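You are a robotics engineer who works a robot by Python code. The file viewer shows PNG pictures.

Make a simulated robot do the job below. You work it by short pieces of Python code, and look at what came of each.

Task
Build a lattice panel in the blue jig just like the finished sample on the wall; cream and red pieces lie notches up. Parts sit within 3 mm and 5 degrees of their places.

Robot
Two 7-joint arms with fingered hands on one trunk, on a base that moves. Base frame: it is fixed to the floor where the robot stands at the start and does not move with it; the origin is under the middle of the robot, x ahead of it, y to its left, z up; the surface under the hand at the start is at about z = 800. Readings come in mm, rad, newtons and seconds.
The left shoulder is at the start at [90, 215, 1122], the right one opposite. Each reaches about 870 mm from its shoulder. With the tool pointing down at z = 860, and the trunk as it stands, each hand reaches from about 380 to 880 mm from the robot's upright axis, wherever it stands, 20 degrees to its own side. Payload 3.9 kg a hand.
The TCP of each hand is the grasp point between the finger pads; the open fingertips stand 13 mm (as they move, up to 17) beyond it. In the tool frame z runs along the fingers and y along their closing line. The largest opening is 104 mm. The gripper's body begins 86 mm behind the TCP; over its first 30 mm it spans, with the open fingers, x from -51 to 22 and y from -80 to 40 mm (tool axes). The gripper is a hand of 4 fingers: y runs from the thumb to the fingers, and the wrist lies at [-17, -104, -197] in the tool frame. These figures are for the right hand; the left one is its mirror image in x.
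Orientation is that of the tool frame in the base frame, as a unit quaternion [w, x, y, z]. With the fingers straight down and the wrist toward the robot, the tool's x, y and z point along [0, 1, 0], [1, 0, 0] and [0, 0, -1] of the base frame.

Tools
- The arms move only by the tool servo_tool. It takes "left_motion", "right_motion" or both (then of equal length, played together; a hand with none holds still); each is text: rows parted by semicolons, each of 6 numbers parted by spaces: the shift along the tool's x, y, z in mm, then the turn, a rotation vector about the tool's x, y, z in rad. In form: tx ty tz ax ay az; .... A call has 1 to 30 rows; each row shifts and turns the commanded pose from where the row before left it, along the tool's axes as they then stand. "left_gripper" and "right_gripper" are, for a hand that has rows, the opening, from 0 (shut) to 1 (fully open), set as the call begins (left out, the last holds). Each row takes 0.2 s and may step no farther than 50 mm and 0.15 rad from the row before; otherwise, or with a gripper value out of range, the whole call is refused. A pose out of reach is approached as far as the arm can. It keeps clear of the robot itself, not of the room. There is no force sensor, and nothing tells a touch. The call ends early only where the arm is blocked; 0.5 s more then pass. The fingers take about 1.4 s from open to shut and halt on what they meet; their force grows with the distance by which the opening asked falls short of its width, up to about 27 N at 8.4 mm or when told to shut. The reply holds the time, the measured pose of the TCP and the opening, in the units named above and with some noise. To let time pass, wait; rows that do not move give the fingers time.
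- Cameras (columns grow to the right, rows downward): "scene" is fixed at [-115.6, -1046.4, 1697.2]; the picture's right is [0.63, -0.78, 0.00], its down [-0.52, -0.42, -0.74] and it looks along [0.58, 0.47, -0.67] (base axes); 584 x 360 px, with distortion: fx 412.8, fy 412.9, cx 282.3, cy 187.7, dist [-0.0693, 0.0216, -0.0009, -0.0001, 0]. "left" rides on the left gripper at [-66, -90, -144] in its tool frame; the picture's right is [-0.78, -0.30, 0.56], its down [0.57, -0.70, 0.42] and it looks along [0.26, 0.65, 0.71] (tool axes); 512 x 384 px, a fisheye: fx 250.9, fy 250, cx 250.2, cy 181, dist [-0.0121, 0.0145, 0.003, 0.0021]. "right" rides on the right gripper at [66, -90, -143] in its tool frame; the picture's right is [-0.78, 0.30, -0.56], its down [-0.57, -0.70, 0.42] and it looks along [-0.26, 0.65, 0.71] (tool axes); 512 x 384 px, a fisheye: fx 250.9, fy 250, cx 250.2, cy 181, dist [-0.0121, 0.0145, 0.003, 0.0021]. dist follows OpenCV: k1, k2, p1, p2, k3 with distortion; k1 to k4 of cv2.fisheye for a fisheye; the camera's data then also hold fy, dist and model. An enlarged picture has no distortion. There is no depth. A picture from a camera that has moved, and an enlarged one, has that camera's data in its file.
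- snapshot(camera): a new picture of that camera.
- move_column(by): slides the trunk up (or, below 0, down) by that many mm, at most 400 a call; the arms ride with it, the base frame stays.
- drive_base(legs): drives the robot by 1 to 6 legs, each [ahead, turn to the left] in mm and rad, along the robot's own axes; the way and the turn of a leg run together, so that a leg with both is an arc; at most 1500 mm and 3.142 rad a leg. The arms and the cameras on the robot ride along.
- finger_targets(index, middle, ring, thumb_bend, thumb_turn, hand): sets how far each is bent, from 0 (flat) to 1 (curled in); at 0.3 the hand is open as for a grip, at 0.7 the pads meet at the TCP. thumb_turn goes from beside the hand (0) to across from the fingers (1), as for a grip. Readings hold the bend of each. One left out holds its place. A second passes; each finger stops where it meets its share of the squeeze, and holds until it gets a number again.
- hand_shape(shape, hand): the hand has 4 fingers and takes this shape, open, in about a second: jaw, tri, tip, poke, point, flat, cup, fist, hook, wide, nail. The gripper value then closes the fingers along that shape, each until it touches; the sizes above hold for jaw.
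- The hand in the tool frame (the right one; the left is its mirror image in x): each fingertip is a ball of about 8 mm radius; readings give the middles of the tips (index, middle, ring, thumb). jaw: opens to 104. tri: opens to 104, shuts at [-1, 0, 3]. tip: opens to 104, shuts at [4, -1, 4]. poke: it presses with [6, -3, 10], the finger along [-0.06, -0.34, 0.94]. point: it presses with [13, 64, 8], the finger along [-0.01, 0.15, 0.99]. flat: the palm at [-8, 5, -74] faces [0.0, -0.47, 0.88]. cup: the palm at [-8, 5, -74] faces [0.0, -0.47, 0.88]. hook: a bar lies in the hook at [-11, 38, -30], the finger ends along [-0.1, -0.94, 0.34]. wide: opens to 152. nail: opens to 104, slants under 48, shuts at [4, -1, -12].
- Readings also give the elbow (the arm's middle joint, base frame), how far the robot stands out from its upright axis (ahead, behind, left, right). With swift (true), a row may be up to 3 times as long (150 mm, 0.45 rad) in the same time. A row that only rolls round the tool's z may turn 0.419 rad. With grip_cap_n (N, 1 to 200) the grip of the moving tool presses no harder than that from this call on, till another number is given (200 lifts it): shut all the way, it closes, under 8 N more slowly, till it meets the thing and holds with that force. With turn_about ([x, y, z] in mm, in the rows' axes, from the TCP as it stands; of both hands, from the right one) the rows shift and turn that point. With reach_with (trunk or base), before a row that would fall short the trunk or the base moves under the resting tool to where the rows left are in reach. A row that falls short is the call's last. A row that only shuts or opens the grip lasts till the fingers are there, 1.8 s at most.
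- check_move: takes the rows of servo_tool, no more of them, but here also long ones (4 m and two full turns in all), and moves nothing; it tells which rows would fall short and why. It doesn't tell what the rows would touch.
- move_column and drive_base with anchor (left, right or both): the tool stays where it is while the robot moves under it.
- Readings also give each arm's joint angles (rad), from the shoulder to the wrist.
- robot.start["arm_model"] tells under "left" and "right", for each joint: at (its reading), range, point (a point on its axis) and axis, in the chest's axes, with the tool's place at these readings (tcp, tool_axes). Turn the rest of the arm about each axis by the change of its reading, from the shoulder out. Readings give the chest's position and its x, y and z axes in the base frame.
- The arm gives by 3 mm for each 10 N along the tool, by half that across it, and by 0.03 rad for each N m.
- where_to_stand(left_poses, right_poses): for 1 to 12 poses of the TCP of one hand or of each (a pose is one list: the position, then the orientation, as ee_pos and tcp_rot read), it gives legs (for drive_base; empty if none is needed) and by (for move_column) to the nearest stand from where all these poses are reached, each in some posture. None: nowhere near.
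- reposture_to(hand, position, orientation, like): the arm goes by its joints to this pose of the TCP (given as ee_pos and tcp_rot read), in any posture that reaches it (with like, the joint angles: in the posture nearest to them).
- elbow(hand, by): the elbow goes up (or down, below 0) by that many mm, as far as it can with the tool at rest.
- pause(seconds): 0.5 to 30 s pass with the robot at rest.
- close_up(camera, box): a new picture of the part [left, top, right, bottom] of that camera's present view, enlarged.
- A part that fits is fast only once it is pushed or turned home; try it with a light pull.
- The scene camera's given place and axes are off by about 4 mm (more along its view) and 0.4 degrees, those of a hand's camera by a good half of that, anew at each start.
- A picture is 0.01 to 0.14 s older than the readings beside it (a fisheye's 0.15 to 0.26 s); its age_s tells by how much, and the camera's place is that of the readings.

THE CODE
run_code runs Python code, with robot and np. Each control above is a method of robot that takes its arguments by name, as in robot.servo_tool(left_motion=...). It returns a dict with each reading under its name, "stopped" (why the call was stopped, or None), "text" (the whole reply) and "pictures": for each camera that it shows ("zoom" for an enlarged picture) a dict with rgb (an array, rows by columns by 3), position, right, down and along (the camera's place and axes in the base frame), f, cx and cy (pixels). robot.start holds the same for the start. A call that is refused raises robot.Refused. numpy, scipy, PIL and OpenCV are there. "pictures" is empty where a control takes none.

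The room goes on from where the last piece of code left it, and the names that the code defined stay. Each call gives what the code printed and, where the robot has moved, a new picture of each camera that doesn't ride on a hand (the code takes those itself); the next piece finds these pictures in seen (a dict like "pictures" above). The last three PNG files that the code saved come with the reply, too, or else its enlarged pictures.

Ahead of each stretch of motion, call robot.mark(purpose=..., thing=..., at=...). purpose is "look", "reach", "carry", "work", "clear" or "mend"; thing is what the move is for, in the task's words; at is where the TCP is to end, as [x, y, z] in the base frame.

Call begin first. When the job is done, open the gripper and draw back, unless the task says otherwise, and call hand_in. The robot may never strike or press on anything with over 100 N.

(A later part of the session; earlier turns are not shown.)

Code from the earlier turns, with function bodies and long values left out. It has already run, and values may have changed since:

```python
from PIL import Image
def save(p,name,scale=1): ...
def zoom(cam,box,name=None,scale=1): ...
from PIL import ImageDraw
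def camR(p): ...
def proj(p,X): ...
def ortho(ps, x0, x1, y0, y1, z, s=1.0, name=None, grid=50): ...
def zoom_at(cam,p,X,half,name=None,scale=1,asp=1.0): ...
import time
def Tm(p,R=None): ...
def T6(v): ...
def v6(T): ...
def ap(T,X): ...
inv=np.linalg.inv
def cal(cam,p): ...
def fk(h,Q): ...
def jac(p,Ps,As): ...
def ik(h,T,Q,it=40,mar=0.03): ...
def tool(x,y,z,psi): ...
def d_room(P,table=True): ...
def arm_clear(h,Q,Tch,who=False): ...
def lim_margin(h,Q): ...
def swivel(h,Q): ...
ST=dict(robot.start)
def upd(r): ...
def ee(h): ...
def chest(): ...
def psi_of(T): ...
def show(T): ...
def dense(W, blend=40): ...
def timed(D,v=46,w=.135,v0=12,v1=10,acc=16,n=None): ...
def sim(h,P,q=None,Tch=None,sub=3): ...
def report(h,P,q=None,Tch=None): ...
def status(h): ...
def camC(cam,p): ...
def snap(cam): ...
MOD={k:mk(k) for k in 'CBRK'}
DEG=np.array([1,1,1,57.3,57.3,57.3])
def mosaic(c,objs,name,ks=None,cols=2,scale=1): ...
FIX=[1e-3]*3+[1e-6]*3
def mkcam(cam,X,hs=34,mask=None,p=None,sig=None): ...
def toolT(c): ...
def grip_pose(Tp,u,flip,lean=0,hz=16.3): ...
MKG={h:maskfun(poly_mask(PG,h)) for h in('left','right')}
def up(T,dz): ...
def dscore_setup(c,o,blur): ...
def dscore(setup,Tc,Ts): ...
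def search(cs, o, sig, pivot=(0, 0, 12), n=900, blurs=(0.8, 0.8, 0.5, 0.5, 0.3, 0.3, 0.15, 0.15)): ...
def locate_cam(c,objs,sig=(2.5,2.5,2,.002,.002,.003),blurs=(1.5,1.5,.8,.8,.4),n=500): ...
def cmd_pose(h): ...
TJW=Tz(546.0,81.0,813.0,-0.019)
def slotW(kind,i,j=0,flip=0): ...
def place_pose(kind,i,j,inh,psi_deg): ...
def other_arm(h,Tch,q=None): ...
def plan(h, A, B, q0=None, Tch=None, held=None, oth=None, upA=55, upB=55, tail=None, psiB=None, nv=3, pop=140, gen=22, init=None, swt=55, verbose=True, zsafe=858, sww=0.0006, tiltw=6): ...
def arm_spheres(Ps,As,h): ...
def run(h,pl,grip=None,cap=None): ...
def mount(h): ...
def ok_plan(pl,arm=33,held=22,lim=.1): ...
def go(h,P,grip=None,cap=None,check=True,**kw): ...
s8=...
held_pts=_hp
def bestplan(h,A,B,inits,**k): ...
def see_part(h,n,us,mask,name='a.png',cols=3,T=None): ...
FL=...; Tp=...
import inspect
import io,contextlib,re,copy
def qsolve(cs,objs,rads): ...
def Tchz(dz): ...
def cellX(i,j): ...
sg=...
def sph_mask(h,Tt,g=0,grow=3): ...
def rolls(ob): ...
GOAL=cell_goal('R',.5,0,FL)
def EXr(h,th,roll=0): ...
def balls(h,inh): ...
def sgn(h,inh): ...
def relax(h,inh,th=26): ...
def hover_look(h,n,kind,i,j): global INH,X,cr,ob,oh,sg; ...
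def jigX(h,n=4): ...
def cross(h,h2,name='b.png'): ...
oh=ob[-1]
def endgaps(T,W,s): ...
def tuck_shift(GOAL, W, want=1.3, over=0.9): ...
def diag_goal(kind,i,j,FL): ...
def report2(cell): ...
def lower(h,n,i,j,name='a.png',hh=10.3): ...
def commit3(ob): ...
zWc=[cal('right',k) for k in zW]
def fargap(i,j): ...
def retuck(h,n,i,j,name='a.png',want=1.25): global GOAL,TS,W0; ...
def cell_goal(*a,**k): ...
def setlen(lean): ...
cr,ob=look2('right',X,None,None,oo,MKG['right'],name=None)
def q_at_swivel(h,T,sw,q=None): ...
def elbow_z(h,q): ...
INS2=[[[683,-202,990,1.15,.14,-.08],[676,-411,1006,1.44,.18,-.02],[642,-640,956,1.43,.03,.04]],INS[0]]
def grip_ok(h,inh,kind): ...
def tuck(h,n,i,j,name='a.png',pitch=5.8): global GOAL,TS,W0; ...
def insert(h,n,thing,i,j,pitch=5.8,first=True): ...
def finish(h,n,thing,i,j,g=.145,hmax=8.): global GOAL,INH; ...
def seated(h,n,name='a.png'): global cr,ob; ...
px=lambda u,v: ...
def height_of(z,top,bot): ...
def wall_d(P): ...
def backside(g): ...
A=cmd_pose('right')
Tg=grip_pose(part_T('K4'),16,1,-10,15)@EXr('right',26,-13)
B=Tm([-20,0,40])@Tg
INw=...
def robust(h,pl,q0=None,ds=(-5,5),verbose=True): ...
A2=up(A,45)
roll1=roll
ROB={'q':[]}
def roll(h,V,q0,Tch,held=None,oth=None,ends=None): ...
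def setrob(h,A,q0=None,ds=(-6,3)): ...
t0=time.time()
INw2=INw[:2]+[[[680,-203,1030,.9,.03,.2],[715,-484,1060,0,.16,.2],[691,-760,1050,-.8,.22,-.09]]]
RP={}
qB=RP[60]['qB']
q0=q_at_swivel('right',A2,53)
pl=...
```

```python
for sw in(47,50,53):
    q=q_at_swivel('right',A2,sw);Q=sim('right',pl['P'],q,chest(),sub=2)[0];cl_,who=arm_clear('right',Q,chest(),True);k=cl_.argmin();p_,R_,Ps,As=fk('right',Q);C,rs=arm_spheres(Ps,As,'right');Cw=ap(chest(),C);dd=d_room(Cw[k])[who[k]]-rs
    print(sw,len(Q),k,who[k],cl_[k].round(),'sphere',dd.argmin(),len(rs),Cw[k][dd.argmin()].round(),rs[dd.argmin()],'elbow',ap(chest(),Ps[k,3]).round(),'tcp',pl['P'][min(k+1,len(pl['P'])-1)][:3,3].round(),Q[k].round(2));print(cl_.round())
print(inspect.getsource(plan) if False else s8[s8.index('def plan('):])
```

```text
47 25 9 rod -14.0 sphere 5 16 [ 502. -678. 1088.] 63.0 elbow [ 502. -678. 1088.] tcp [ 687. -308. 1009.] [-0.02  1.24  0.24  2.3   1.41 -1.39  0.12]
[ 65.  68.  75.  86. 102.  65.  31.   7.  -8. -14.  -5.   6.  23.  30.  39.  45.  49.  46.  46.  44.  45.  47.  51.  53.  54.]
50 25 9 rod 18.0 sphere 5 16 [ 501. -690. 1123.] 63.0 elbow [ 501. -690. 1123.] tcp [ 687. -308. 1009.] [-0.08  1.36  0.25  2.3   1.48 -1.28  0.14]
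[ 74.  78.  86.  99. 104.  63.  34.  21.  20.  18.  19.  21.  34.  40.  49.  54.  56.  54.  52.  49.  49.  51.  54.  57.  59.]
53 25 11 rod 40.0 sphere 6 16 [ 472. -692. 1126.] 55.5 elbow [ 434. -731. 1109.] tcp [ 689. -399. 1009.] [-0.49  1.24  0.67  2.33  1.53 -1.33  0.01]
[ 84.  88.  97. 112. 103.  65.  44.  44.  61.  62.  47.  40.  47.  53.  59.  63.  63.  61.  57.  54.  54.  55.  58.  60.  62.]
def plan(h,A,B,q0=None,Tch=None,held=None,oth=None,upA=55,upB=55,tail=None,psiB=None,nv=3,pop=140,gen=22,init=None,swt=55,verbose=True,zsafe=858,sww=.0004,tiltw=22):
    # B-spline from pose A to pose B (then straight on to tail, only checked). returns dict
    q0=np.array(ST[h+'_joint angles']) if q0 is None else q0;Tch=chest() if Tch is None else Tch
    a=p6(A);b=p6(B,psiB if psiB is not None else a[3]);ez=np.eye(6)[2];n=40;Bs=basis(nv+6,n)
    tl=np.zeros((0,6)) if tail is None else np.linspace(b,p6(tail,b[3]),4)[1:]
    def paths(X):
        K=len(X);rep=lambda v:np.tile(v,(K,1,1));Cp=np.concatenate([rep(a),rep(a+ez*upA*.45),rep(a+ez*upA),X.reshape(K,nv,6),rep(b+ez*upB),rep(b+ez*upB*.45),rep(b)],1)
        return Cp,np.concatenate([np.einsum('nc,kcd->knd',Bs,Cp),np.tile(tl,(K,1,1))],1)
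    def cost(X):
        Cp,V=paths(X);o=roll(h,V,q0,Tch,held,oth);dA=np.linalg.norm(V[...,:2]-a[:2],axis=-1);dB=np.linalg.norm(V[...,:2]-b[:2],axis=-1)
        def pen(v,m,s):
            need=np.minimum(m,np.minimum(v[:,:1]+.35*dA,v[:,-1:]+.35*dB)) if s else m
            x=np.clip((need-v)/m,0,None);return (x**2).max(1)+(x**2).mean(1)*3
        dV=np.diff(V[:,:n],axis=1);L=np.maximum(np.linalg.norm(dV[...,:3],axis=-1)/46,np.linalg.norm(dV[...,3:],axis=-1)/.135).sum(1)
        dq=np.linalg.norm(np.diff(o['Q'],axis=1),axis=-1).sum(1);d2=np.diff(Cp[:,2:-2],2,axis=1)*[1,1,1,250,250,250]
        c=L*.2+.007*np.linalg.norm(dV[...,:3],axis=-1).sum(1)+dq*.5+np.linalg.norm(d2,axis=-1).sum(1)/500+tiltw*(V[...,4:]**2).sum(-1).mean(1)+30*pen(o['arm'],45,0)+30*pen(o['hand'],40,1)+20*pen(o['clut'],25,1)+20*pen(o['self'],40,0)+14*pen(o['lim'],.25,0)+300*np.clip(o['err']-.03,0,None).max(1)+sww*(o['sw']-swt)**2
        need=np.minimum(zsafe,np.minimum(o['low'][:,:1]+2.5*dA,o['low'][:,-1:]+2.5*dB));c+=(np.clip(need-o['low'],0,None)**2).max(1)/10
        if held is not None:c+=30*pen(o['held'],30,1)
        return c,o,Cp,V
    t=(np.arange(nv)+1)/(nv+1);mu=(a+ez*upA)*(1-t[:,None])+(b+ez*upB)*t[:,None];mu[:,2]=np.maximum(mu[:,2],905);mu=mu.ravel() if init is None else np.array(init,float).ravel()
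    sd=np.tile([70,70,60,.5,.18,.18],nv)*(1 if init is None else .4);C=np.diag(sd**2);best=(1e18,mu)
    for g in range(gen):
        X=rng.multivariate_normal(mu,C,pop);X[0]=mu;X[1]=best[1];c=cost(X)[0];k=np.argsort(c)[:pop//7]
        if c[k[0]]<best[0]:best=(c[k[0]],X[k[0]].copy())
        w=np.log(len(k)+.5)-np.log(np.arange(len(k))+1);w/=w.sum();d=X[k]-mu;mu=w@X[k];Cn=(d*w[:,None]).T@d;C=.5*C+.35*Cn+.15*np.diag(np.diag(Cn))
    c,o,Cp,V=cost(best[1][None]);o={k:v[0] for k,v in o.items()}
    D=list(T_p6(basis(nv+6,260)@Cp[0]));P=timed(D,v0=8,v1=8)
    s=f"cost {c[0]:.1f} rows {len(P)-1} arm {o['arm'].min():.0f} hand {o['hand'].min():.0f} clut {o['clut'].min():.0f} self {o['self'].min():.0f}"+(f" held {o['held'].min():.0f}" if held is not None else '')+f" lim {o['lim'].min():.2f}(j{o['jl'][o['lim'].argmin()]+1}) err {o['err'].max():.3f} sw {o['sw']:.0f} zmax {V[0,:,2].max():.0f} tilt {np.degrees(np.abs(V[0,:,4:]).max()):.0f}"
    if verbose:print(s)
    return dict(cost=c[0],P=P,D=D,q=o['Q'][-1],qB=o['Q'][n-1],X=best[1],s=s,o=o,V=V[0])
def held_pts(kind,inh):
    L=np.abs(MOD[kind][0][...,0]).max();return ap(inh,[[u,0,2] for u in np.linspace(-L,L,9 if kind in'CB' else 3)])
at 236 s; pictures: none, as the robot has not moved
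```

```python
def q_at_swivel(h,T,sw,q=None,Tch=None):
    q=np.array(ST[h+'_joint angles']) if q is None else q;Tc=inv(chest() if Tch is None else Tch)@T;q=ik(h,Tc,q,it=20,mar=0)[0][0]
    for k in range(250):
        w=np.degrees(swivel(h,q[None]))[0]
        if abs(w-sw)<.4:break
        p_,R_,Ps,As=fk(h,q);J=jac(p_,Ps,As)[0];nv_=np.linalg.svd(J)[2][-1];dw=(np.degrees(swivel(h,(q+nv_*1e-3)[None]))[0]-w)/1e-3
        q=ik(h,Tc,q+nv_*np.clip((sw-w)/dw,-.08,.08),it=4,mar=0)[0][0]
    return q
for dz in(40,80):
    Tc=Tchz(dz)
    for T,nm in((B,'hover'),(Tg,'grip')):
        out=[]
        for sw in(45,50,55,60,65,70):
            q=q_at_swivel('right',T,sw,qB,Tc);out.append((sw,int(arm_clear('right',q[None],Tc)[0]),round(float(lim_margin('right',q[None])[0]),2)))
        print(dz,nm,out)
    A3=up(A,max(dz,45))
    for sw in(50,56,62):
        q0=q_at_swivel('right',A3,sw,None,Tc);ROB['q']=[]
        pl=bestplan('right',A3,B,INw[:2],q0=q0,Tch=Tc,oth=other_arm('right',Tc),upA=5,upB=20,psiB=psi_of(Tg),nv=3,gen=18,swt=60,sww=.002);out=[]
        for d_ in(-6,-3,3):
            Q=sim('right',pl['P'],q_at_swivel('right',A3,sw+d_,q0,Tc),Tc,sub=2)[0];out.append((d_,round(arm_clear('right',Q,Tc).min()),round(lim_margin('right',Q).min(),2),round(np.degrees(swivel('right',Q[-1:]))[0])))
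        print('   dz',dz,'sw',sw,out)
```

```text
40 hover [(45, 34, 0.68), (50, 39, 0.63), (55, 44, 0.58), (60, 48, 0.54), (65, 53, 0.49), (70, 57, 0.45)]
40 grip [(45, 20, 0.76), (50, 26, 0.72), (55, 32, 0.68), (60, 37, 0.64), (65, 42, 0.61), (70, 42, 0.57)]
[np.float64(19.7), np.float64(19.3)]
cost 19.3 rows 27 arm 45 hand 26 clut 40 self 157 lim 0.16(j6) err 0.028 sw 56 zmax 1026 tilt 16 [-0.579  0.733  0.803  1.379  0.872 -0.601 -0.013] [[689.11, -206.74, 997.02, 0.94, 0.13, 0.13], [695.99, -484.64, 1028.07, 0.52, 0.18, 0.14], [676.98, -747.9, 1030.48, -0.08, 0.17, 0.04]]
   dz 40 sw 50 [(-6, 5, np.float64(0.15), 44), (-3, 24, np.float64(0.15), 49), (3, 47, np.float64(0.16), 58)]
[np.float64(19.2), np.float64(19.1)]
cost 19.1 rows 27 arm 45 hand 26 clut 40 self 170 lim 0.17(j6) err 0.026 sw 56 zmax 1025 tilt 16 [-0.578  0.732  0.805  1.379  0.872 -0.602 -0.015] [[680.33, -220.13, 997.58, 0.6, 0.28, 0.2], [695.22, -491.07, 1028.55, 0.36, 0.22, 0.18], [669.9, -740.73, 1024.69, -0.11, 0.22, 0.01]]
   dz 40 sw 56 [(-6, 1, np.float64(0.15), 44), (-3, 25, np.float64(0.15), 48), (3, 48, np.float64(0.15), 59)]
[np.float64(18.8), np.float64(18.8)]
cost 18.8 rows 26 arm 45 hand 26 clut 40 self 169 lim 0.18(j6) err 0.026 sw 58 zmax 1015 tilt 20 [-0.596  0.746  0.786  1.379  0.879 -0.584  0.008] [[655.25, -168.92, 970.64, 0.2, 0.32, 0.15], [700.5, -457.91, 1013.64, -0.08, 0.4, -0.01], [665.87, -753.44, 1024.43, -0.25, 0.14, 0.01]]
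   dz 40 sw 62 [(-6, 3, np.float64(0.14), 47), (-3, 27, np.float64(0.14), 51), (3, 48, np.float64(0.15), 61)]
80 hover [(45, 29, 0.71), (50, 35, 0.67), (55, 39, 0.63), (60, 44, 0.59), (65, 48, 0.55), (70, 52, 0.51)]
80 grip [(45, 14, 0.81), (50, 19, 0.78), (55, 24, 0.74), (60, 29, 0.71), (65, 33, 0.68), (70, 37, 0.66)]
[np.float64(18.5), np.float64(18.5)]
cost 18.5 rows 26 arm 44 hand 26 clut 40 self 156 lim 0.17(j6) err 0.015 sw 60 zmax 1027 tilt 16 [-0.561  0.749  0.706  1.28   0.901 -0.486 -0.02 ] [[672.32, -224.68, 993.65, 0.59, 0.26, 0.16], [707.78, -491.93, 1031.66, 0.3, 0.22, 0.11], [671.59, -741.51, 1028.03, -0.16, 0.13, 0.02]]
   dz 80 sw 50 [(-6, 17, np.float64(0.15), 48), (-3, 30, np.float64(0.15), 53), (3, 47, np.float64(0.15), 63)]
[np.float64(18.5), np.float64(18.4)]
cost 18.4 rows 27 arm 44 hand 26 clut 40 self 164 lim 0.18(j6) err 0.024 sw 60 zmax 1041 tilt 16 [-0.564  0.752  0.702  1.28   0.902 -0.482 -0.015] [[679.9, -223.83, 1009.47, 0.37, 0.31, 0.12], [717.43, -496.01, 1046.84, 0.12, 0.25, 0.1], [675.61, -736.41, 1039.43, -0.16, 0.06, 0.01]]
   dz 80 sw 56 [(-6, 27, np.float64(0.16), 48), (-3, 38, np.float64(0.16), 53), (3, 47, np.float64(0.16), 63)]
[np.float64(18.4), np.float64(18.4)]
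cost 18.4 rows 27 arm 45 hand 26 clut 40 self 165 lim 0.19(j6) err 0.028 sw 61 zmax 1050 tilt 17 [-0.568  0.756  0.697  1.28   0.903 -0.478 -0.009] [[673.87, -188.82, 1021.33, 0.08, 0.32, 0.21], [717.46, -472.68, 1063.37, -0.0, 0.3, 0.03], [671.29, -741.81, 1027.78, -0.19, 0.1, 0.01]]
   dz 80 sw 62 [(-6, 34, np.float64(0.16), 50), (-3, 39, np.float64(0.15), 54), (3, 47, np.float64(0.15), 64)]
at 236 s; pictures: none, as the robot has not moved
```

```python
r=upd(robot.move_column(by=80));status('right');print(r['text'][:200])
A=cmd_pose('right');setrob('right',A,None,(-6,3))
INw3=[[[674,-189,1021,.08,.32,.21],[717,-473,1063,0,.3,.03],[671,-742,1028,-.19,.1,.01]],[[640,-170,1000,-.1,.35,.2],[700,-460,1040,-.15,.4,0],[660,-750,1010,-.25,.2,0]]]
pl=bestplan('right',A,B,INw3,oth=other_arm('right',chest()),upA=3,upB=20,psiB=psi_of(Tg),nv=3,gen=22,swt=63,sww=.002);print(ok_plan(pl));rb=robust('right',pl,None,(-6,-3,3));ROB['q']=[]
```

```text
right [519.10,3.60,912.60] psi 18.77 tilt -6.72,-6.62 gap 13.2 q [ 1.025  0.403 -1.456  1.775  0.351 -1.784  1.866] sw [69.] chest [125.2, -336.2, 1256.8] t 237.1
clock: 237.1
left_ee_pos: [282.8, 211.0, 1139.2]
left_tcp_rot: [0.002, 0.484, 0.875, -0.002]
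left_finger_gap: 103.8
left_shape: jaw
left_bend: [0.3, 0.3, 0.3, 0.3, 0.98]
left_fingertips: [[-12.5, 59.4
[np.float64(19.3), np.float64(19.2)]
cost 19.2 rows 28 arm 46 hand 26 clut 40 self 170 lim 0.21(j6) err 0.029 sw 63 zmax 1054 tilt 26 [-0.587  0.778  0.668  1.273  0.917 -0.453  0.018] [[653.58, -163.08, 1035.67, -0.31, 0.52, 0.35], [709.18, -409.37, 1062.46, -0.31, 0.43, 0.05], [663.48, -712.4, 1038.65, -0.28, 0.21, 0.04]]
True
robust True [(-6, 34, np.float64(0.16), 54), (-3, 40, np.float64(0.16), 58), (3, 50, np.float64(0.17), 67)]
at 237 s; pictures: scene
```

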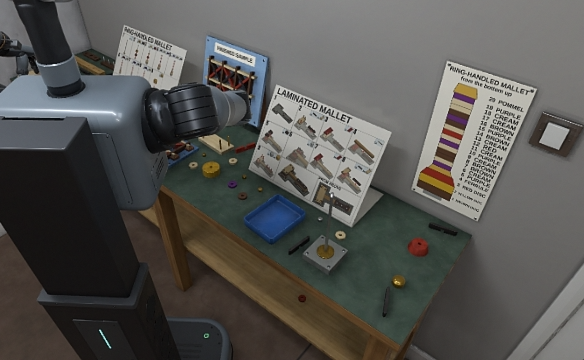

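```python
pS=snap('scene');ZR1s=zoom_at('scene',pS,np.array([735,-185,850.]),32);pR=snap('right');PR_a=pR
robot.mark(purpose='reach',thing='second black diagonal',at=[float(v) for v in Tg[:3,3]]);run('right',pl)
c,o=see_part('right','K4',(30,8,-20),MKG['right']);save(c['p'],'b.png',2);pS=snap('scene');zs=zoom_at('scene',pS,ap(ee('right'),[0,15,-35]),24,'c.png',2)
```

```text
right [795.30,-898.70,856.60] psi -11.81 tilt -15.97,-3.50 gap 13.3 q [-0.559  0.754  0.7    1.272  0.899 -0.48  -0.014] sw [60.] chest [125.1, -337.8, 1256.8] t 243.2
predicted q [-0.587  0.778  0.668  1.273  0.917 -0.453  0.018] sw [63.]
scores [340. 345. 339.]
K4 d [-0.64 -0.56  0.1   0.08 -0.12  0.12] sd [0.99 1.01 0.92 0.05 0.05 0.09]  | n324 med 0.063
cam right [-0.04  0.03 -0.03  0.11  0.16 -0.04]
K4 [ 821.418 -911.378  801.422    0.003   -0.001    1.799] moved [-0.238 -1.605 -0.421  0.081 -0.154  0.329]
at 244 s; pictures: scene, a.png, b.png, c.png
```

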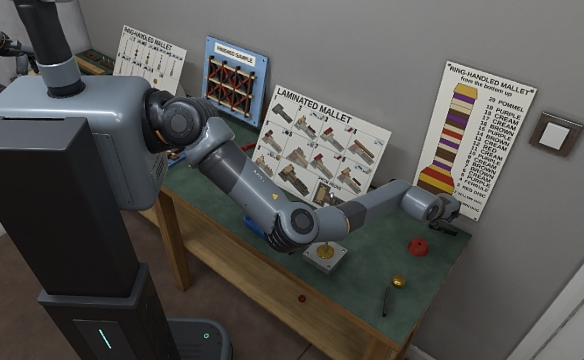

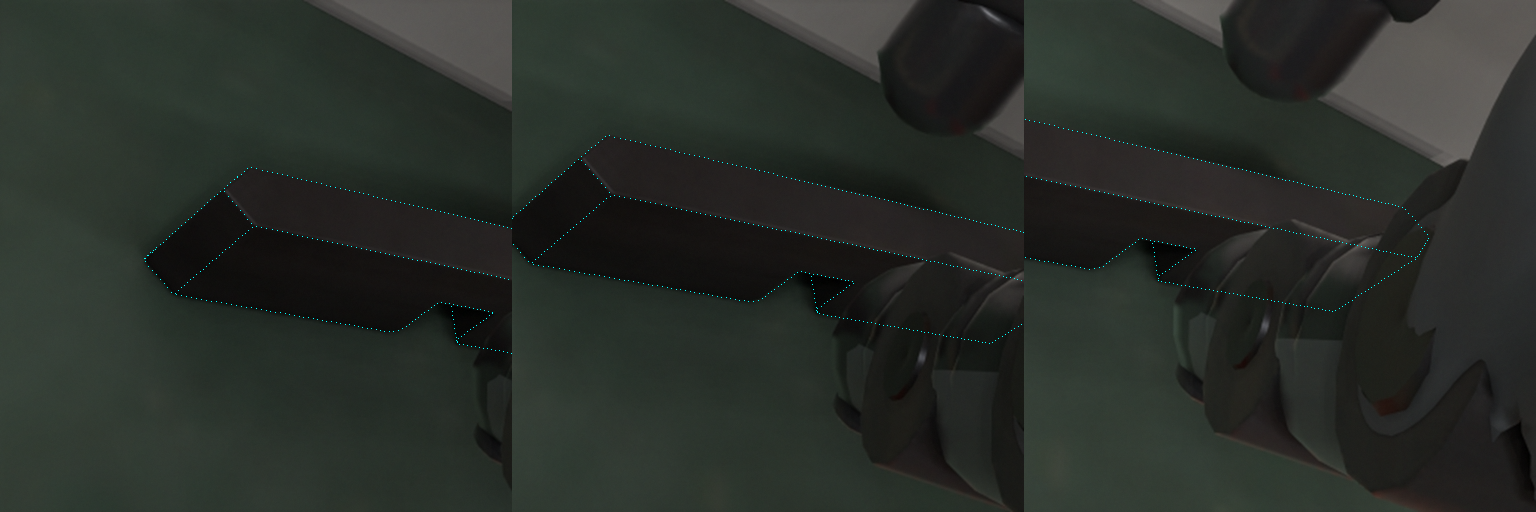

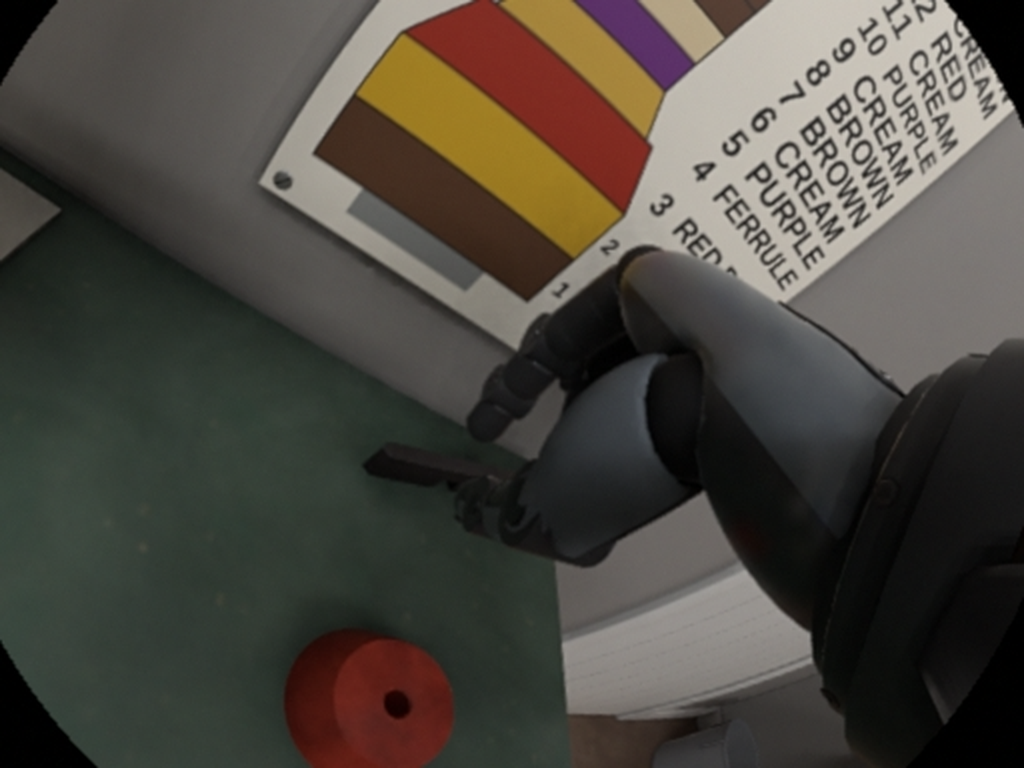

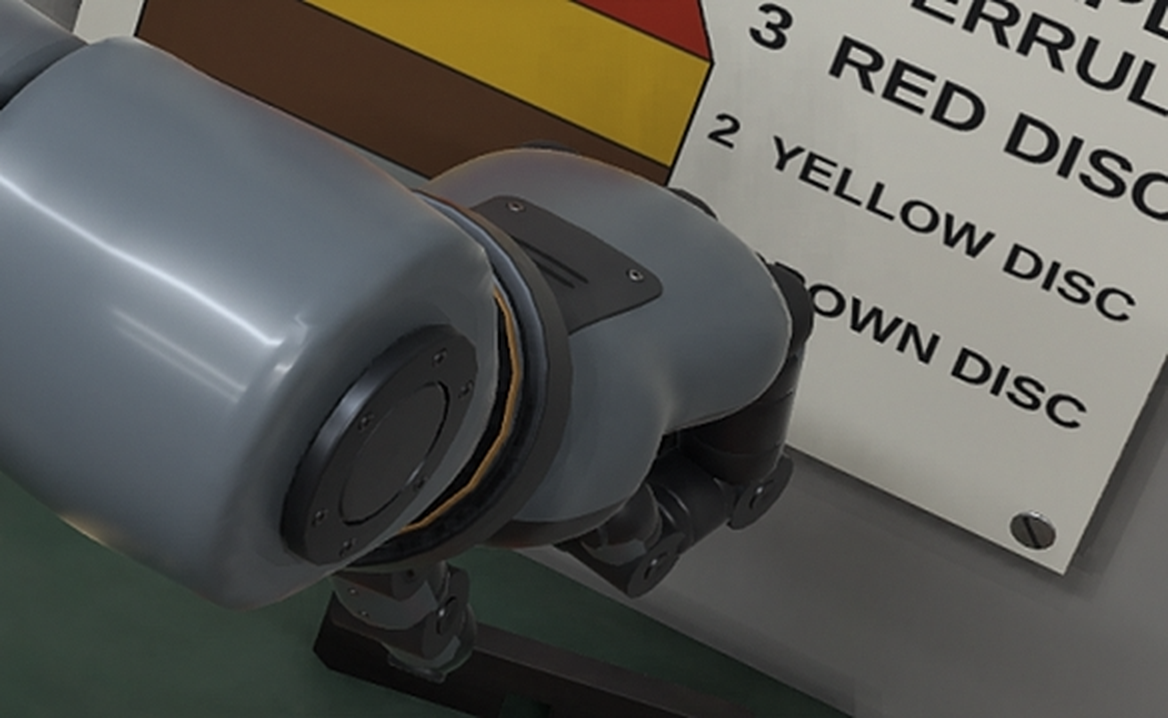

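```python
zf=zoom('right',[215,105,345,235]);im=Image.fromarray(zf['rgb']).resize((1024,1024),Image.LANCZOS);dr=ImageDraw.Draw(im);Tt=toolT(c);zfc=cal('right',zf)
print(np.array(ST['right_fingertips']))
def circ(z,Cw,r,col):
    c0=np.array(z['position']);a=(Cw-c0)/np.linalg.norm(Cw-c0);e1=np.cross(a,[0,0,1.]);e1/=np.linalg.norm(e1);e2=np.cross(a,e1);th=np.linspace(0,2*np.pi,150)[:,None]
    for u,v in (proj(z,Cw+r*(np.cos(th)*e1+np.sin(th)*e2))+.5)*2-.5:dr.point((round(u),round(v)),fill=col)
for s_ in backside(4.5)[:7]:circ(zfc,ap(Tt,s_[:3]),s_[3],(255,255,0))
im.save('a.png')
zp=[cal('right',zoom('right',b)) for b in([110,60,238,188],[150,120,278,248])];ortho(zp,790,900,-930,-760,801.4,s=6,name='b.png',grid=10);save(zp[0],'c.png',2)
```

```text
[[  8.5  15.5   4.4]
 [-11.1  -4.1 -46.2]
 [-30.3  -7.2 -54.8]
 [ -1.  -15.7   3. ]]
at 244 s; pictures: a.png, b.png, c.png
```

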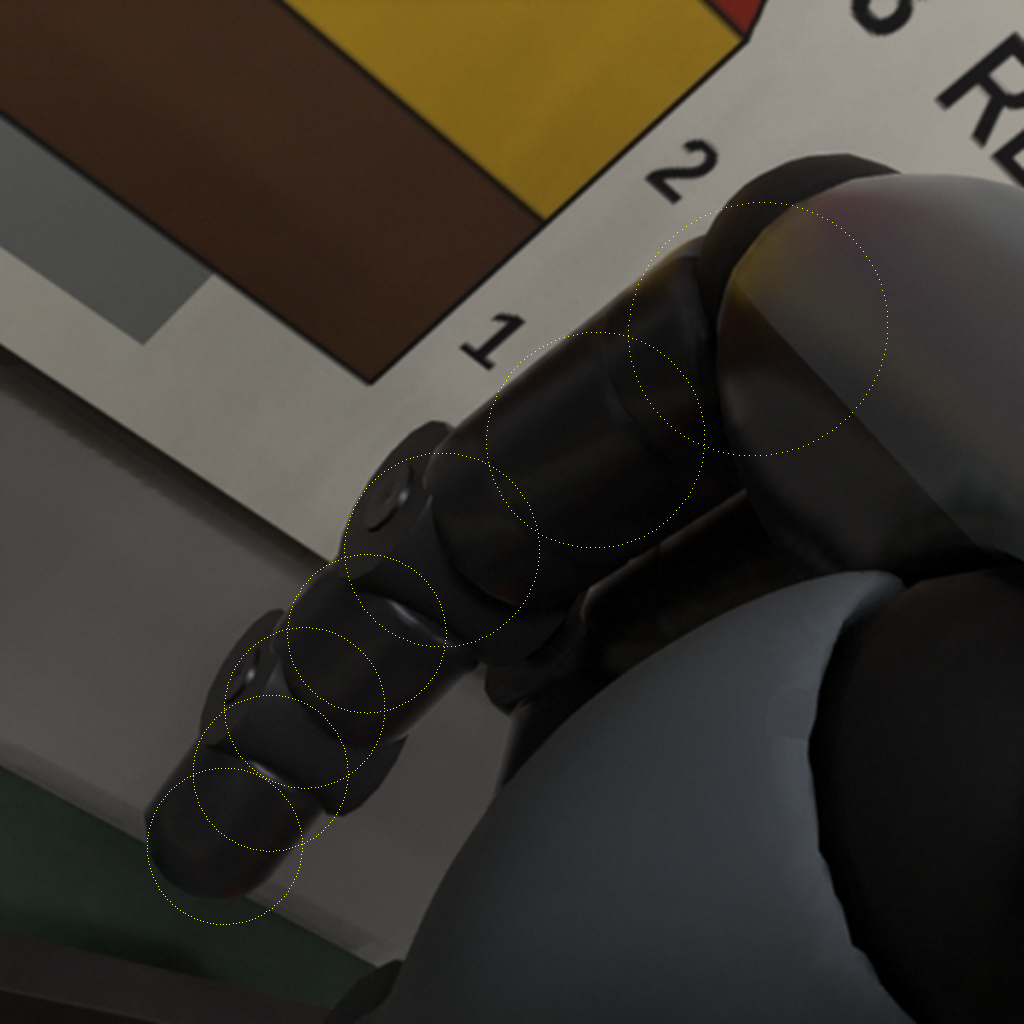

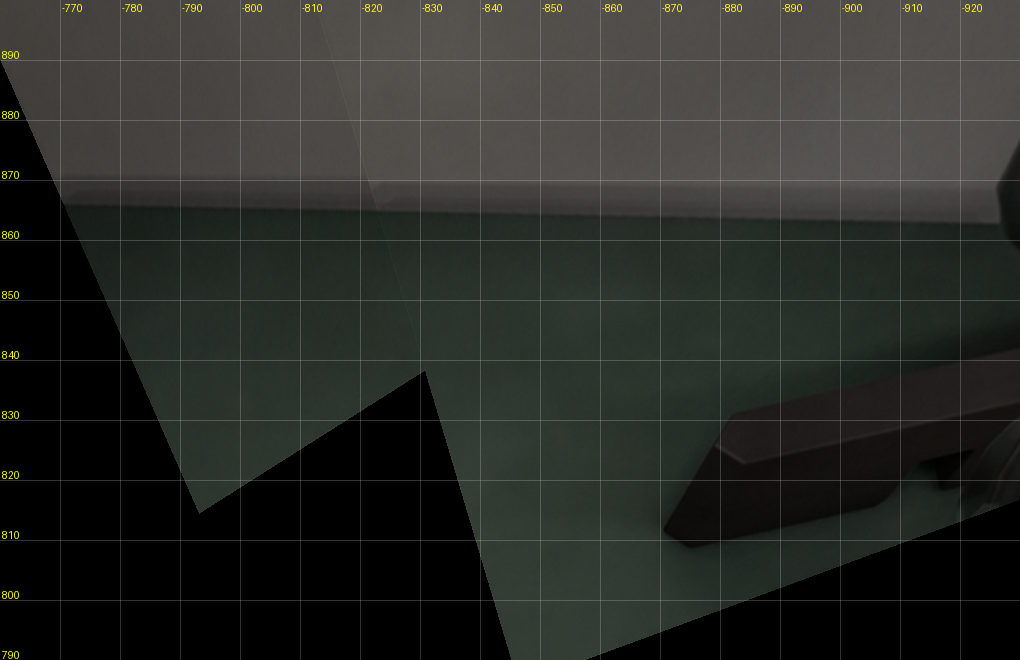

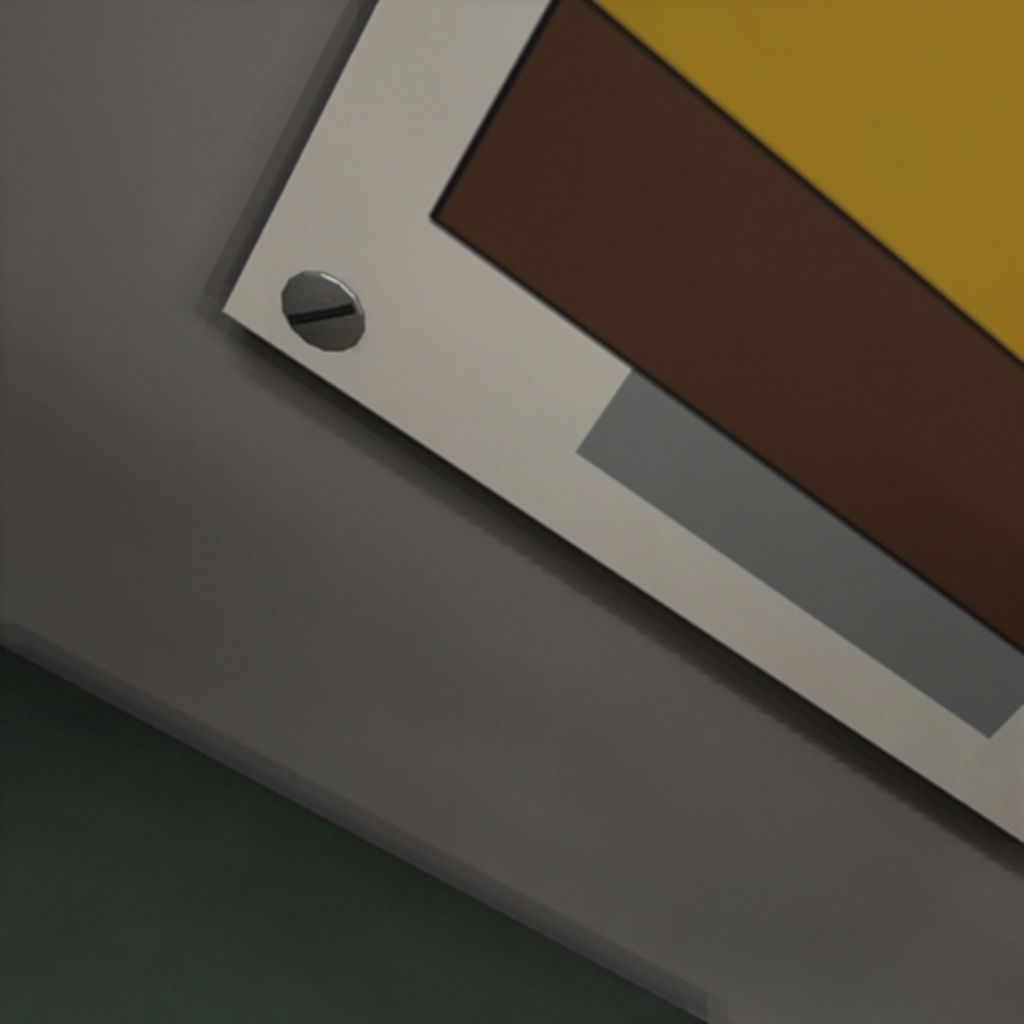

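```python
def rayw(z,uv):
    R=camR(z) if False else np.c_[z['right'],z['down'],z['along']];d=R@np.array([(uv[0]-z['cx'])/z['f'],(uv[1]-z['cy'])/z['f'],1]);return np.array(z['position'],float),d/np.linalg.norm(d)
def tri2(*R):
    M=sum(np.eye(3)-np.outer(d,d) for c_,d in R);b=sum((np.eye(3)-np.outer(d,d))@c_ for c_,d in R);Xp=np.linalg.solve(M,b);return Xp,[round(float(np.linalg.norm(np.cross(Xp-c_,d))),1) for c_,d in R]
r1=rayw(zWc[0],px(329,801));r1=(r1[0]+[.8,.8,1.6],r1[1]);Xp,e=tri2(r1,rayw(zfc,px(371,383)));print('poster point',Xp,e)
c0,d=rayw(zfc,px(200,477));print('poster lower edge',c0+d*(Xp[0]-c0[0])/d[0])
XPO=Xp[0]
def wall_d(P):
    dw=863.5-.019*(-900-P[...,1])-P[...,0];dp=XPO-.019*(Xp[1]-P[...,1])-P[...,0];return np.minimum(dw,np.where(P[...,2]>ZPO,dp,np.hypot(np.clip(dp,0,None),ZPO-P[...,2])))
ZPO=(c0+d*(Xp[0]-c0[0])/d[0])[2]
for u in(15,16,17):
  for rl in(-11,-13,-15):
    T=grip_pose(o['T'],u,1,-10,15)@EXr('right',26,rl);S=backside(6.5);print(u,rl,[np.round(wall_d(ap(up(T,k),S[:,:3]))-S[:,3],1)[[2,4,5,6]].tolist() for k in(0,18)],ap(inv(o['T'])@T,[[8.5,15,4.5],[-.5,-16,3]]).round(1).tolist())
```

```text
poster point [ 860.936 -894.938  883.53 ] [0.8, 0.8]
poster lower edge [ 860.936 -887.734  860.669]
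15 -11 [[11.7, 7.4, 11.4, 17.5], [11.7, 4.7, 11.4, 17.5]] [[13.1, -15.4, 13.9], [17.7, 16.1, 8.4]]
15 -13 [[12.2, 8.6, 13.4, 20.2], [12.2, 6.0, 13.4, 20.2]] [[13.2, -15.3, 14.4], [17.6, 16.0, 7.8]]
15 -15 [[12.7, 9.3, 15.5, 22.9], [12.7, 7.3, 15.5, 22.9]] [[13.3, -15.2, 14.9], [17.5, 15.9, 7.3]]
16 -11 [[11.9, 7.6, 11.6, 17.7], [11.9, 4.9, 11.6, 17.7]] [[14.1, -15.4, 13.9], [18.7, 16.1, 8.4]]
16 -13 [[12.4, 8.8, 13.7, 20.4], [12.4, 6.2, 13.7, 20.4]] [[14.2, -15.3, 14.4], [18.6, 16.0, 7.8]]
16 -15 [[13.0, 9.5, 15.8, 23.1], [13.0, 7.6, 15.8, 23.1]] [[14.3, -15.2, 14.9], [18.5, 15.9, 7.3]]
17 -11 [[12.2, 7.8, 11.9, 18.0], [12.2, 5.2, 11.9, 18.0]] [[15.1, -15.4, 13.9], [19.7, 16.1, 8.4]]
17 -13 [[12.7, 9.0, 13.9, 20.7], [12.7, 6.5, 13.9, 20.7]] [[15.2, -15.3, 14.4], [19.6, 16.0, 7.8]]
17 -15 [[13.2, 9.7, 16.0, 23.4], [13.2, 7.8, 16.0, 23.4]] [[15.3, -15.2, 14.9], [19.5, 15.9, 7.3]]
at 244 s; pictures: none, as the robot has not moved
```

```python
Tt=toolT(c);Tg=grip_pose(o['T'],16,1,-10,15.1)@EXr('right',26,-10)
P=timed(dense([Tt,Tm([-3,0,21])@Tg,Tm([-.5,0,11])@Tg,Tg],4),v=10,v0=6,v1=4);Q=report('right',P);S=backside(6.5);print(min((wall_d(ap(T,S[:,:3]))-S[:,3]).min() for T in P))
if arm_clear('right',Q,chest()).min()>22:
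    go('right',P,.16)
    upd(robot.servo_tool(right_motion='0 0 0 0 0 0',right_gripper=0.0,grip_cap_n=9));print(np.array(ST['right_fingertips'])[[0,3]].tolist());inh0=inv(Tg)@o['T']
VIS=-1
def held2(h,n,inh,name='a.png',yaws=(0,.06,.12,-.06),rolls_=(0,-.1,.1)):
    s=sgn(h,inh);p=snap(h);T=camC(h,p)@inv(mount(h))@inh;c=mkcam(h,ap(T,[[u*s,0,9] for u in((-32,-10,8) if VIS>0 else(36,24,10))]),mask=MKG[h],p=p,sig=FIX);gu=ap(inv(inh),[3.7 if h=='right' else -3.7,0,3.5])[0]
    o=dict(name=n,m=MOD[n[0]],T=T.copy(),sig=[3,3,3,.1,.1,.1] if VIS>0 else[1.2,.8,1.2,.1,.1,.1]);R=[]
    for yw in yaws:
        for rl in rolls_:
            o['T']=T@Tm([gu,0,11.5])@T6([0,0,0,rl,0,yw*(1 if h=='right' else -1)])@Tm([-gu,0,-11.5]);search([c],o,[.8,1,.6,.05,.015,.03],pivot=(gu,0,11.5),n=500,blurs=(1.2,1.,.6,.6,.4,.4,.25,.15));R.append(o['T'].copy())
    sc=[dscore(dscore_setup(c,dict(o,T=T_),.15),c['T'],T_[None])[0] for T_ in R];o['T']=R[int(np.argmax(sc))];qsolve([c],[o],(.6,.45,.35,.25,.25))
    if name:mosaic(c,[o],name,cols=3)
    new=inv(toolT(c))@o['T'];print(np.round(sc),'n',o['n'],o['med'],'change',v6(inv(inh)@new)*DEG,'balls',balls(h,new),'normal',new[:3,1].round(3),'sd',(o['sd']*DEG).round(2));return new
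INH=held2('right','K4',inh0,yaws=(0,.07,-.05),rolls_=(0,-.12,.12,.2,-.2));pS=snap('scene');zs=zoom_at('scene',pS,ap(ee('right'),[0,5,-15]),20,'c.png',2)
```

```text
right rows 6 ik True arm clear 25 rod hand (4, 'wall') lim 0.62 q [-0.41   0.819  0.599  1.051  0.931 -0.45  -0.088] swivel [58.]
5.495829961010145
right [814.10,-901.00,818.00] psi -11.44 tilt -13.09,-4.32 gap 14.3 q [-0.417  0.827  0.599  1.047  0.963 -0.454 -0.106] sw [59.] chest [124.9, -337.8, 1256.9] t 245.4
[[7.3, 7.0, 2.8], [-1.4, -9.5, 1.8]]
[172. 172. 171. 171. 169. 172. 172. 171. 172. 172. 172. 168. 172. 169. 169.] n 228 0.05 change [ 0.832 -1.7    0.953 -4.75  -1.245  6.089] balls [[15.2, -8.5, 11.7], [16.1, 10.2, 11.1]] normal [-0.515 -0.854 -0.073] sd [0.33 0.2  0.54 0.14 0.22 0.16]
at 247 s; pictures: scene, a.png, c.png
```

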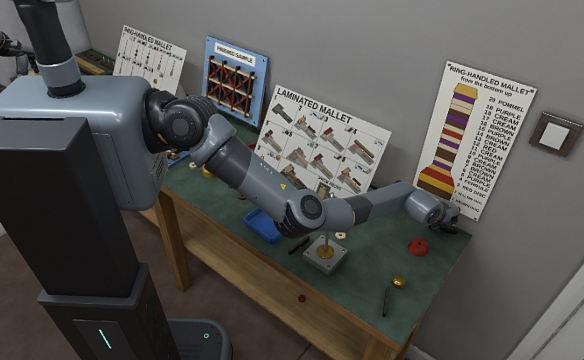

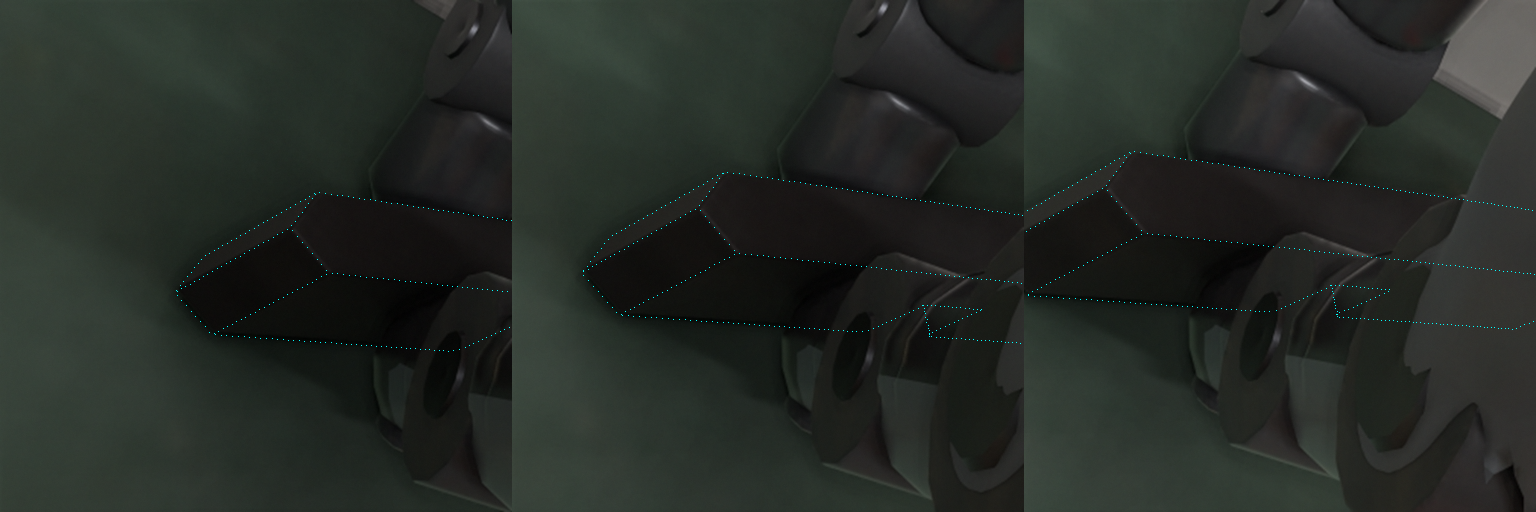

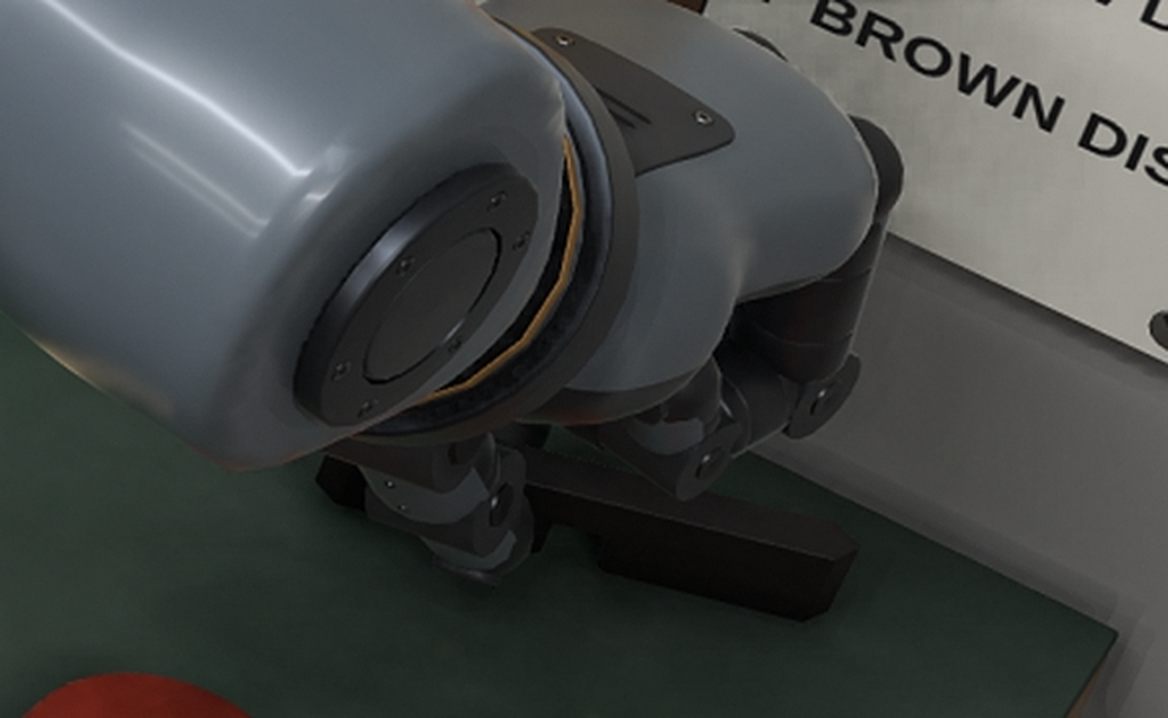

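```python
def plan2(h,pre,B,inits,ds=(-5,3),**k):
    A=cmd_pose(h);q=np.array(ST[h+'_joint angles']);D0=[]
    if pre:
        D0=dense([A]+[Tm(v)@A for v in pre],8);q=sim(h,timed(D0),q,chest(),sub=2)[0][-1];A=D0[-1]
    setrob(h,A,q,ds)
    try:pl=bestplan(h,A,B,inits,q0=q,oth=other_arm(h,chest()),**k)
    finally:ROB['q']=[]
    if pre:pl['D']=list(D0[:-1])+list(pl['D']);pl['P']=timed(pl['D'],v0=7,v1=8)
    pl['rb']=robust(h,pl,None,ds);return pl
def carry2(h,n,thing,kind,i,j,psi,inits,pre=None,hov=32,upA=40,swt=60,sww=.002,gen=20,armmin=30,**k):
    global pl,Tp,FL,GOAL
    Tp,FL=place_pose(kind,i,j,INH,psi);GOAL=slotW(kind,i,j,FL);print(show(Tp))
    pl=plan2(h,pre,up(Tp,hov),inits,held=held_pts(kind,INH),tail=Tp,upA=upA,upB=35,psiB=psi_of(Tp),nv=3,gen=gen,swt=swt,sww=sww,**k)
    if ok_plan(pl,arm=armmin) and pl['rb']:
        robot.mark(purpose='carry',thing=thing,at=[float(v) for v in Tp[:3,3]]);run(h,pl);return True
    print('plan not good',pl['o']['arm'].round(),pl['o']['held'].round(),pl['o']['hand'].round(),pl['o']['lim'].round(2));return False
INH=relax('right',INH)
OUTw=[[[670,-740,1030,.2,.2,0],[700,-450,1050,1.0,.3,.05],[650,-180,1000,1.7,.15,.1]],[[690,-760,1000,.5,.15,0],[680,-470,1030,1.4,.2,.05],[620,-170,970,1.9,.1,0]]]
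ok=carry2('right','K4','second black diagonal','K',.5,-1,113,OUTw,pre=[(-2,0,9),(-26,2,36)],upA=10)
```

```text
[570.25,2.61,828.14] psi 109.04 tilt -8.86,-8.93
[np.float64(16.1), np.float64(16.4)]
cost 16.1 rows 26 arm 44 hand 31 clut 36 self 174 held 32 lim 0.24(j1) err 0.025 sw 56 zmax 1033 tilt 13 [ 0.56   0.606 -0.956  1.67   0.935 -0.696 -0.395] [[709.68, -786.06, 1051.3, -0.2, 0.15, -0.0], [681.89, -524.02, 1025.64, 0.56, 0.2, 0.16], [651.06, -260.4, 972.53, 1.32, 0.12, 0.13]]
robust True [(-5, 26, np.float64(0.16), 52), (3, 33, np.float64(0.17), 58)]
right [570.00,2.10,859.20] psi 108.90 tilt -8.97,-9.06 gap 7.4 q [ 0.534  0.609 -0.874  1.751  0.918 -0.792 -0.382] sw [53.] chest [123.3, -337.4, 1256.5] t 252.6
predicted q [ 0.577  0.64  -0.927  1.747  0.937 -0.755 -0.348] sw [57.]
at 253 s; pictures: scene
```

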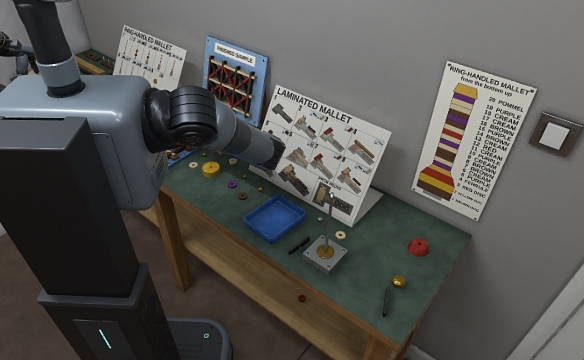

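```python
def cellX2(i,j,GOAL,sg,hh):
    return list(ap(up(GOAL,hh),[[-32*sg,0,9],[-8*sg,0,9]] if VIS>0 else[[36*sg,0,9],[16*sg,0,9]]))+cellX(i,j)
def cross(h,h2,cell,name='b.png',Tprior=None,sig=(1.2,1.2,1.2,.05,.05,.05)):
    i,j=cell;cl=mkcam(h2,[ap(oh['T'],[22*sg,0,9]),ap(oh['T'],[-28*sg,0,9])]+[ap(TJW,x) for x in([68*i-50,68*j+10,10],[68*i,68*j+68,10])],hs=32);cl['mask']=sph_mask(h,toolT(cr),grow=2)
    cl['sig']=[3,3,3,.003,.003,.003];ol=[ob[0]]+[dict(name=k['name'],m=k['m'],T=k['T'].copy(),sig=FIX) for k in ob[1:-1]];locate_cam(cl,ol,sig=(2,2,2,.0015,.0015,.002));qsolve([cl],ol+[dict(oh,sig=FIX,T0=oh['T'])],(.9,.7,.5,.4,.3))
    R=[];d=oh['T'][:3,3]-cr['T'][:3,3];d/=np.linalg.norm(d)
    for k_ in(-1.5,0,1.5):
        oj=[dict(k,sig=FIX,T0=k['T']) for k in ob[:-1]]+[dict(name=oh['name'],m=oh['m'],T=Tm(d*k_)@oh['T'],sig=[3,3,3,.1,.1,.1])]
        t=qsolve([dict(cr,sig=FIX,T0=cr['T']),dict(cl,sig=FIX,T0=cl['T'])],oj,(.9,.7,.55,.45,.35,.3));l=[l for l in t.split('\n') if l.startswith(oh['name'])][0];m=re.findall(r'n(\d+) med ([\d.]+)',l)
        R.append((sum(int(a)/(1+(float(b)/.08)**2) for a,b in m),oj,m))
    _,oj,m=max(R,key=lambda r:r[0]);print('two views',m,'shift',v6(inv(oh['T'])@oj[-1]['T'])*DEG,[round(r[0]) for r in R])
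    if name:mosaic(cl,oj,name,cols=2,ks=range(2))
    return oj[-1]['T'],cl
hover_look('right','K4','K',.5,-1)
Tx,cl=cross('right','left',(.5,-1));print(v6(inv(GOAL)@Tx)*DEG,balls('right',inv(toolT(cr))@Tx))
```

```text
[259. 254. 258. 257. 259. 259. 256. 260. 258.] n 220 0.039 change [-0.342 -0.888 -0.473 -1.111 -0.367 -0.074] balls [[16.3, -7.8, 11.8], [16.9, 10.5, 10.9]] normal [-0.433 -0.9   -0.054] sd [0.32 0.22 0.54 0.15 0.21 0.14]
J n2082 0.058; C1 n229 0.068; C2 n551 0.034; C3 n767 0.032; B1 n178 0.040; B2 n239 0.042; B3 n433 0.032; R4 n12 0.059; R5 n272 0.045; R6 n173 0.024; K4 n281 0.038;
in hand change [-0.304 -0.252 -0.529  0.091 -0.16   0.064] sd [0.261 0.187 0.439 0.125 0.175 0.129]
tool vs expected [-0.379 -0.85   0.317 -0.054 -0.071  0.165]
vs slot [-0.718 -0.22  30.638 -1.073 -0.449 -0.171] {'C1': 0.2, 'C2': -0.1, 'C3': 0.3, 'B1': -0.2, 'B2': -0.0, 'B3': 0.2, 'R5': 0.1, 'R6': -0.1}
two views [('289', '0.062'), ('443', '0.092')] shift [ 0.787  0.662  0.838 -0.128 -0.15  -0.344] [371, 369, 220]
[ 0.065  0.455 31.469 -1.2   -0.603 -0.515] [[15.9, -8.2, 11.4], [16.5, 10.2, 10.5]]
at 253 s; pictures: a.png, b.png
```

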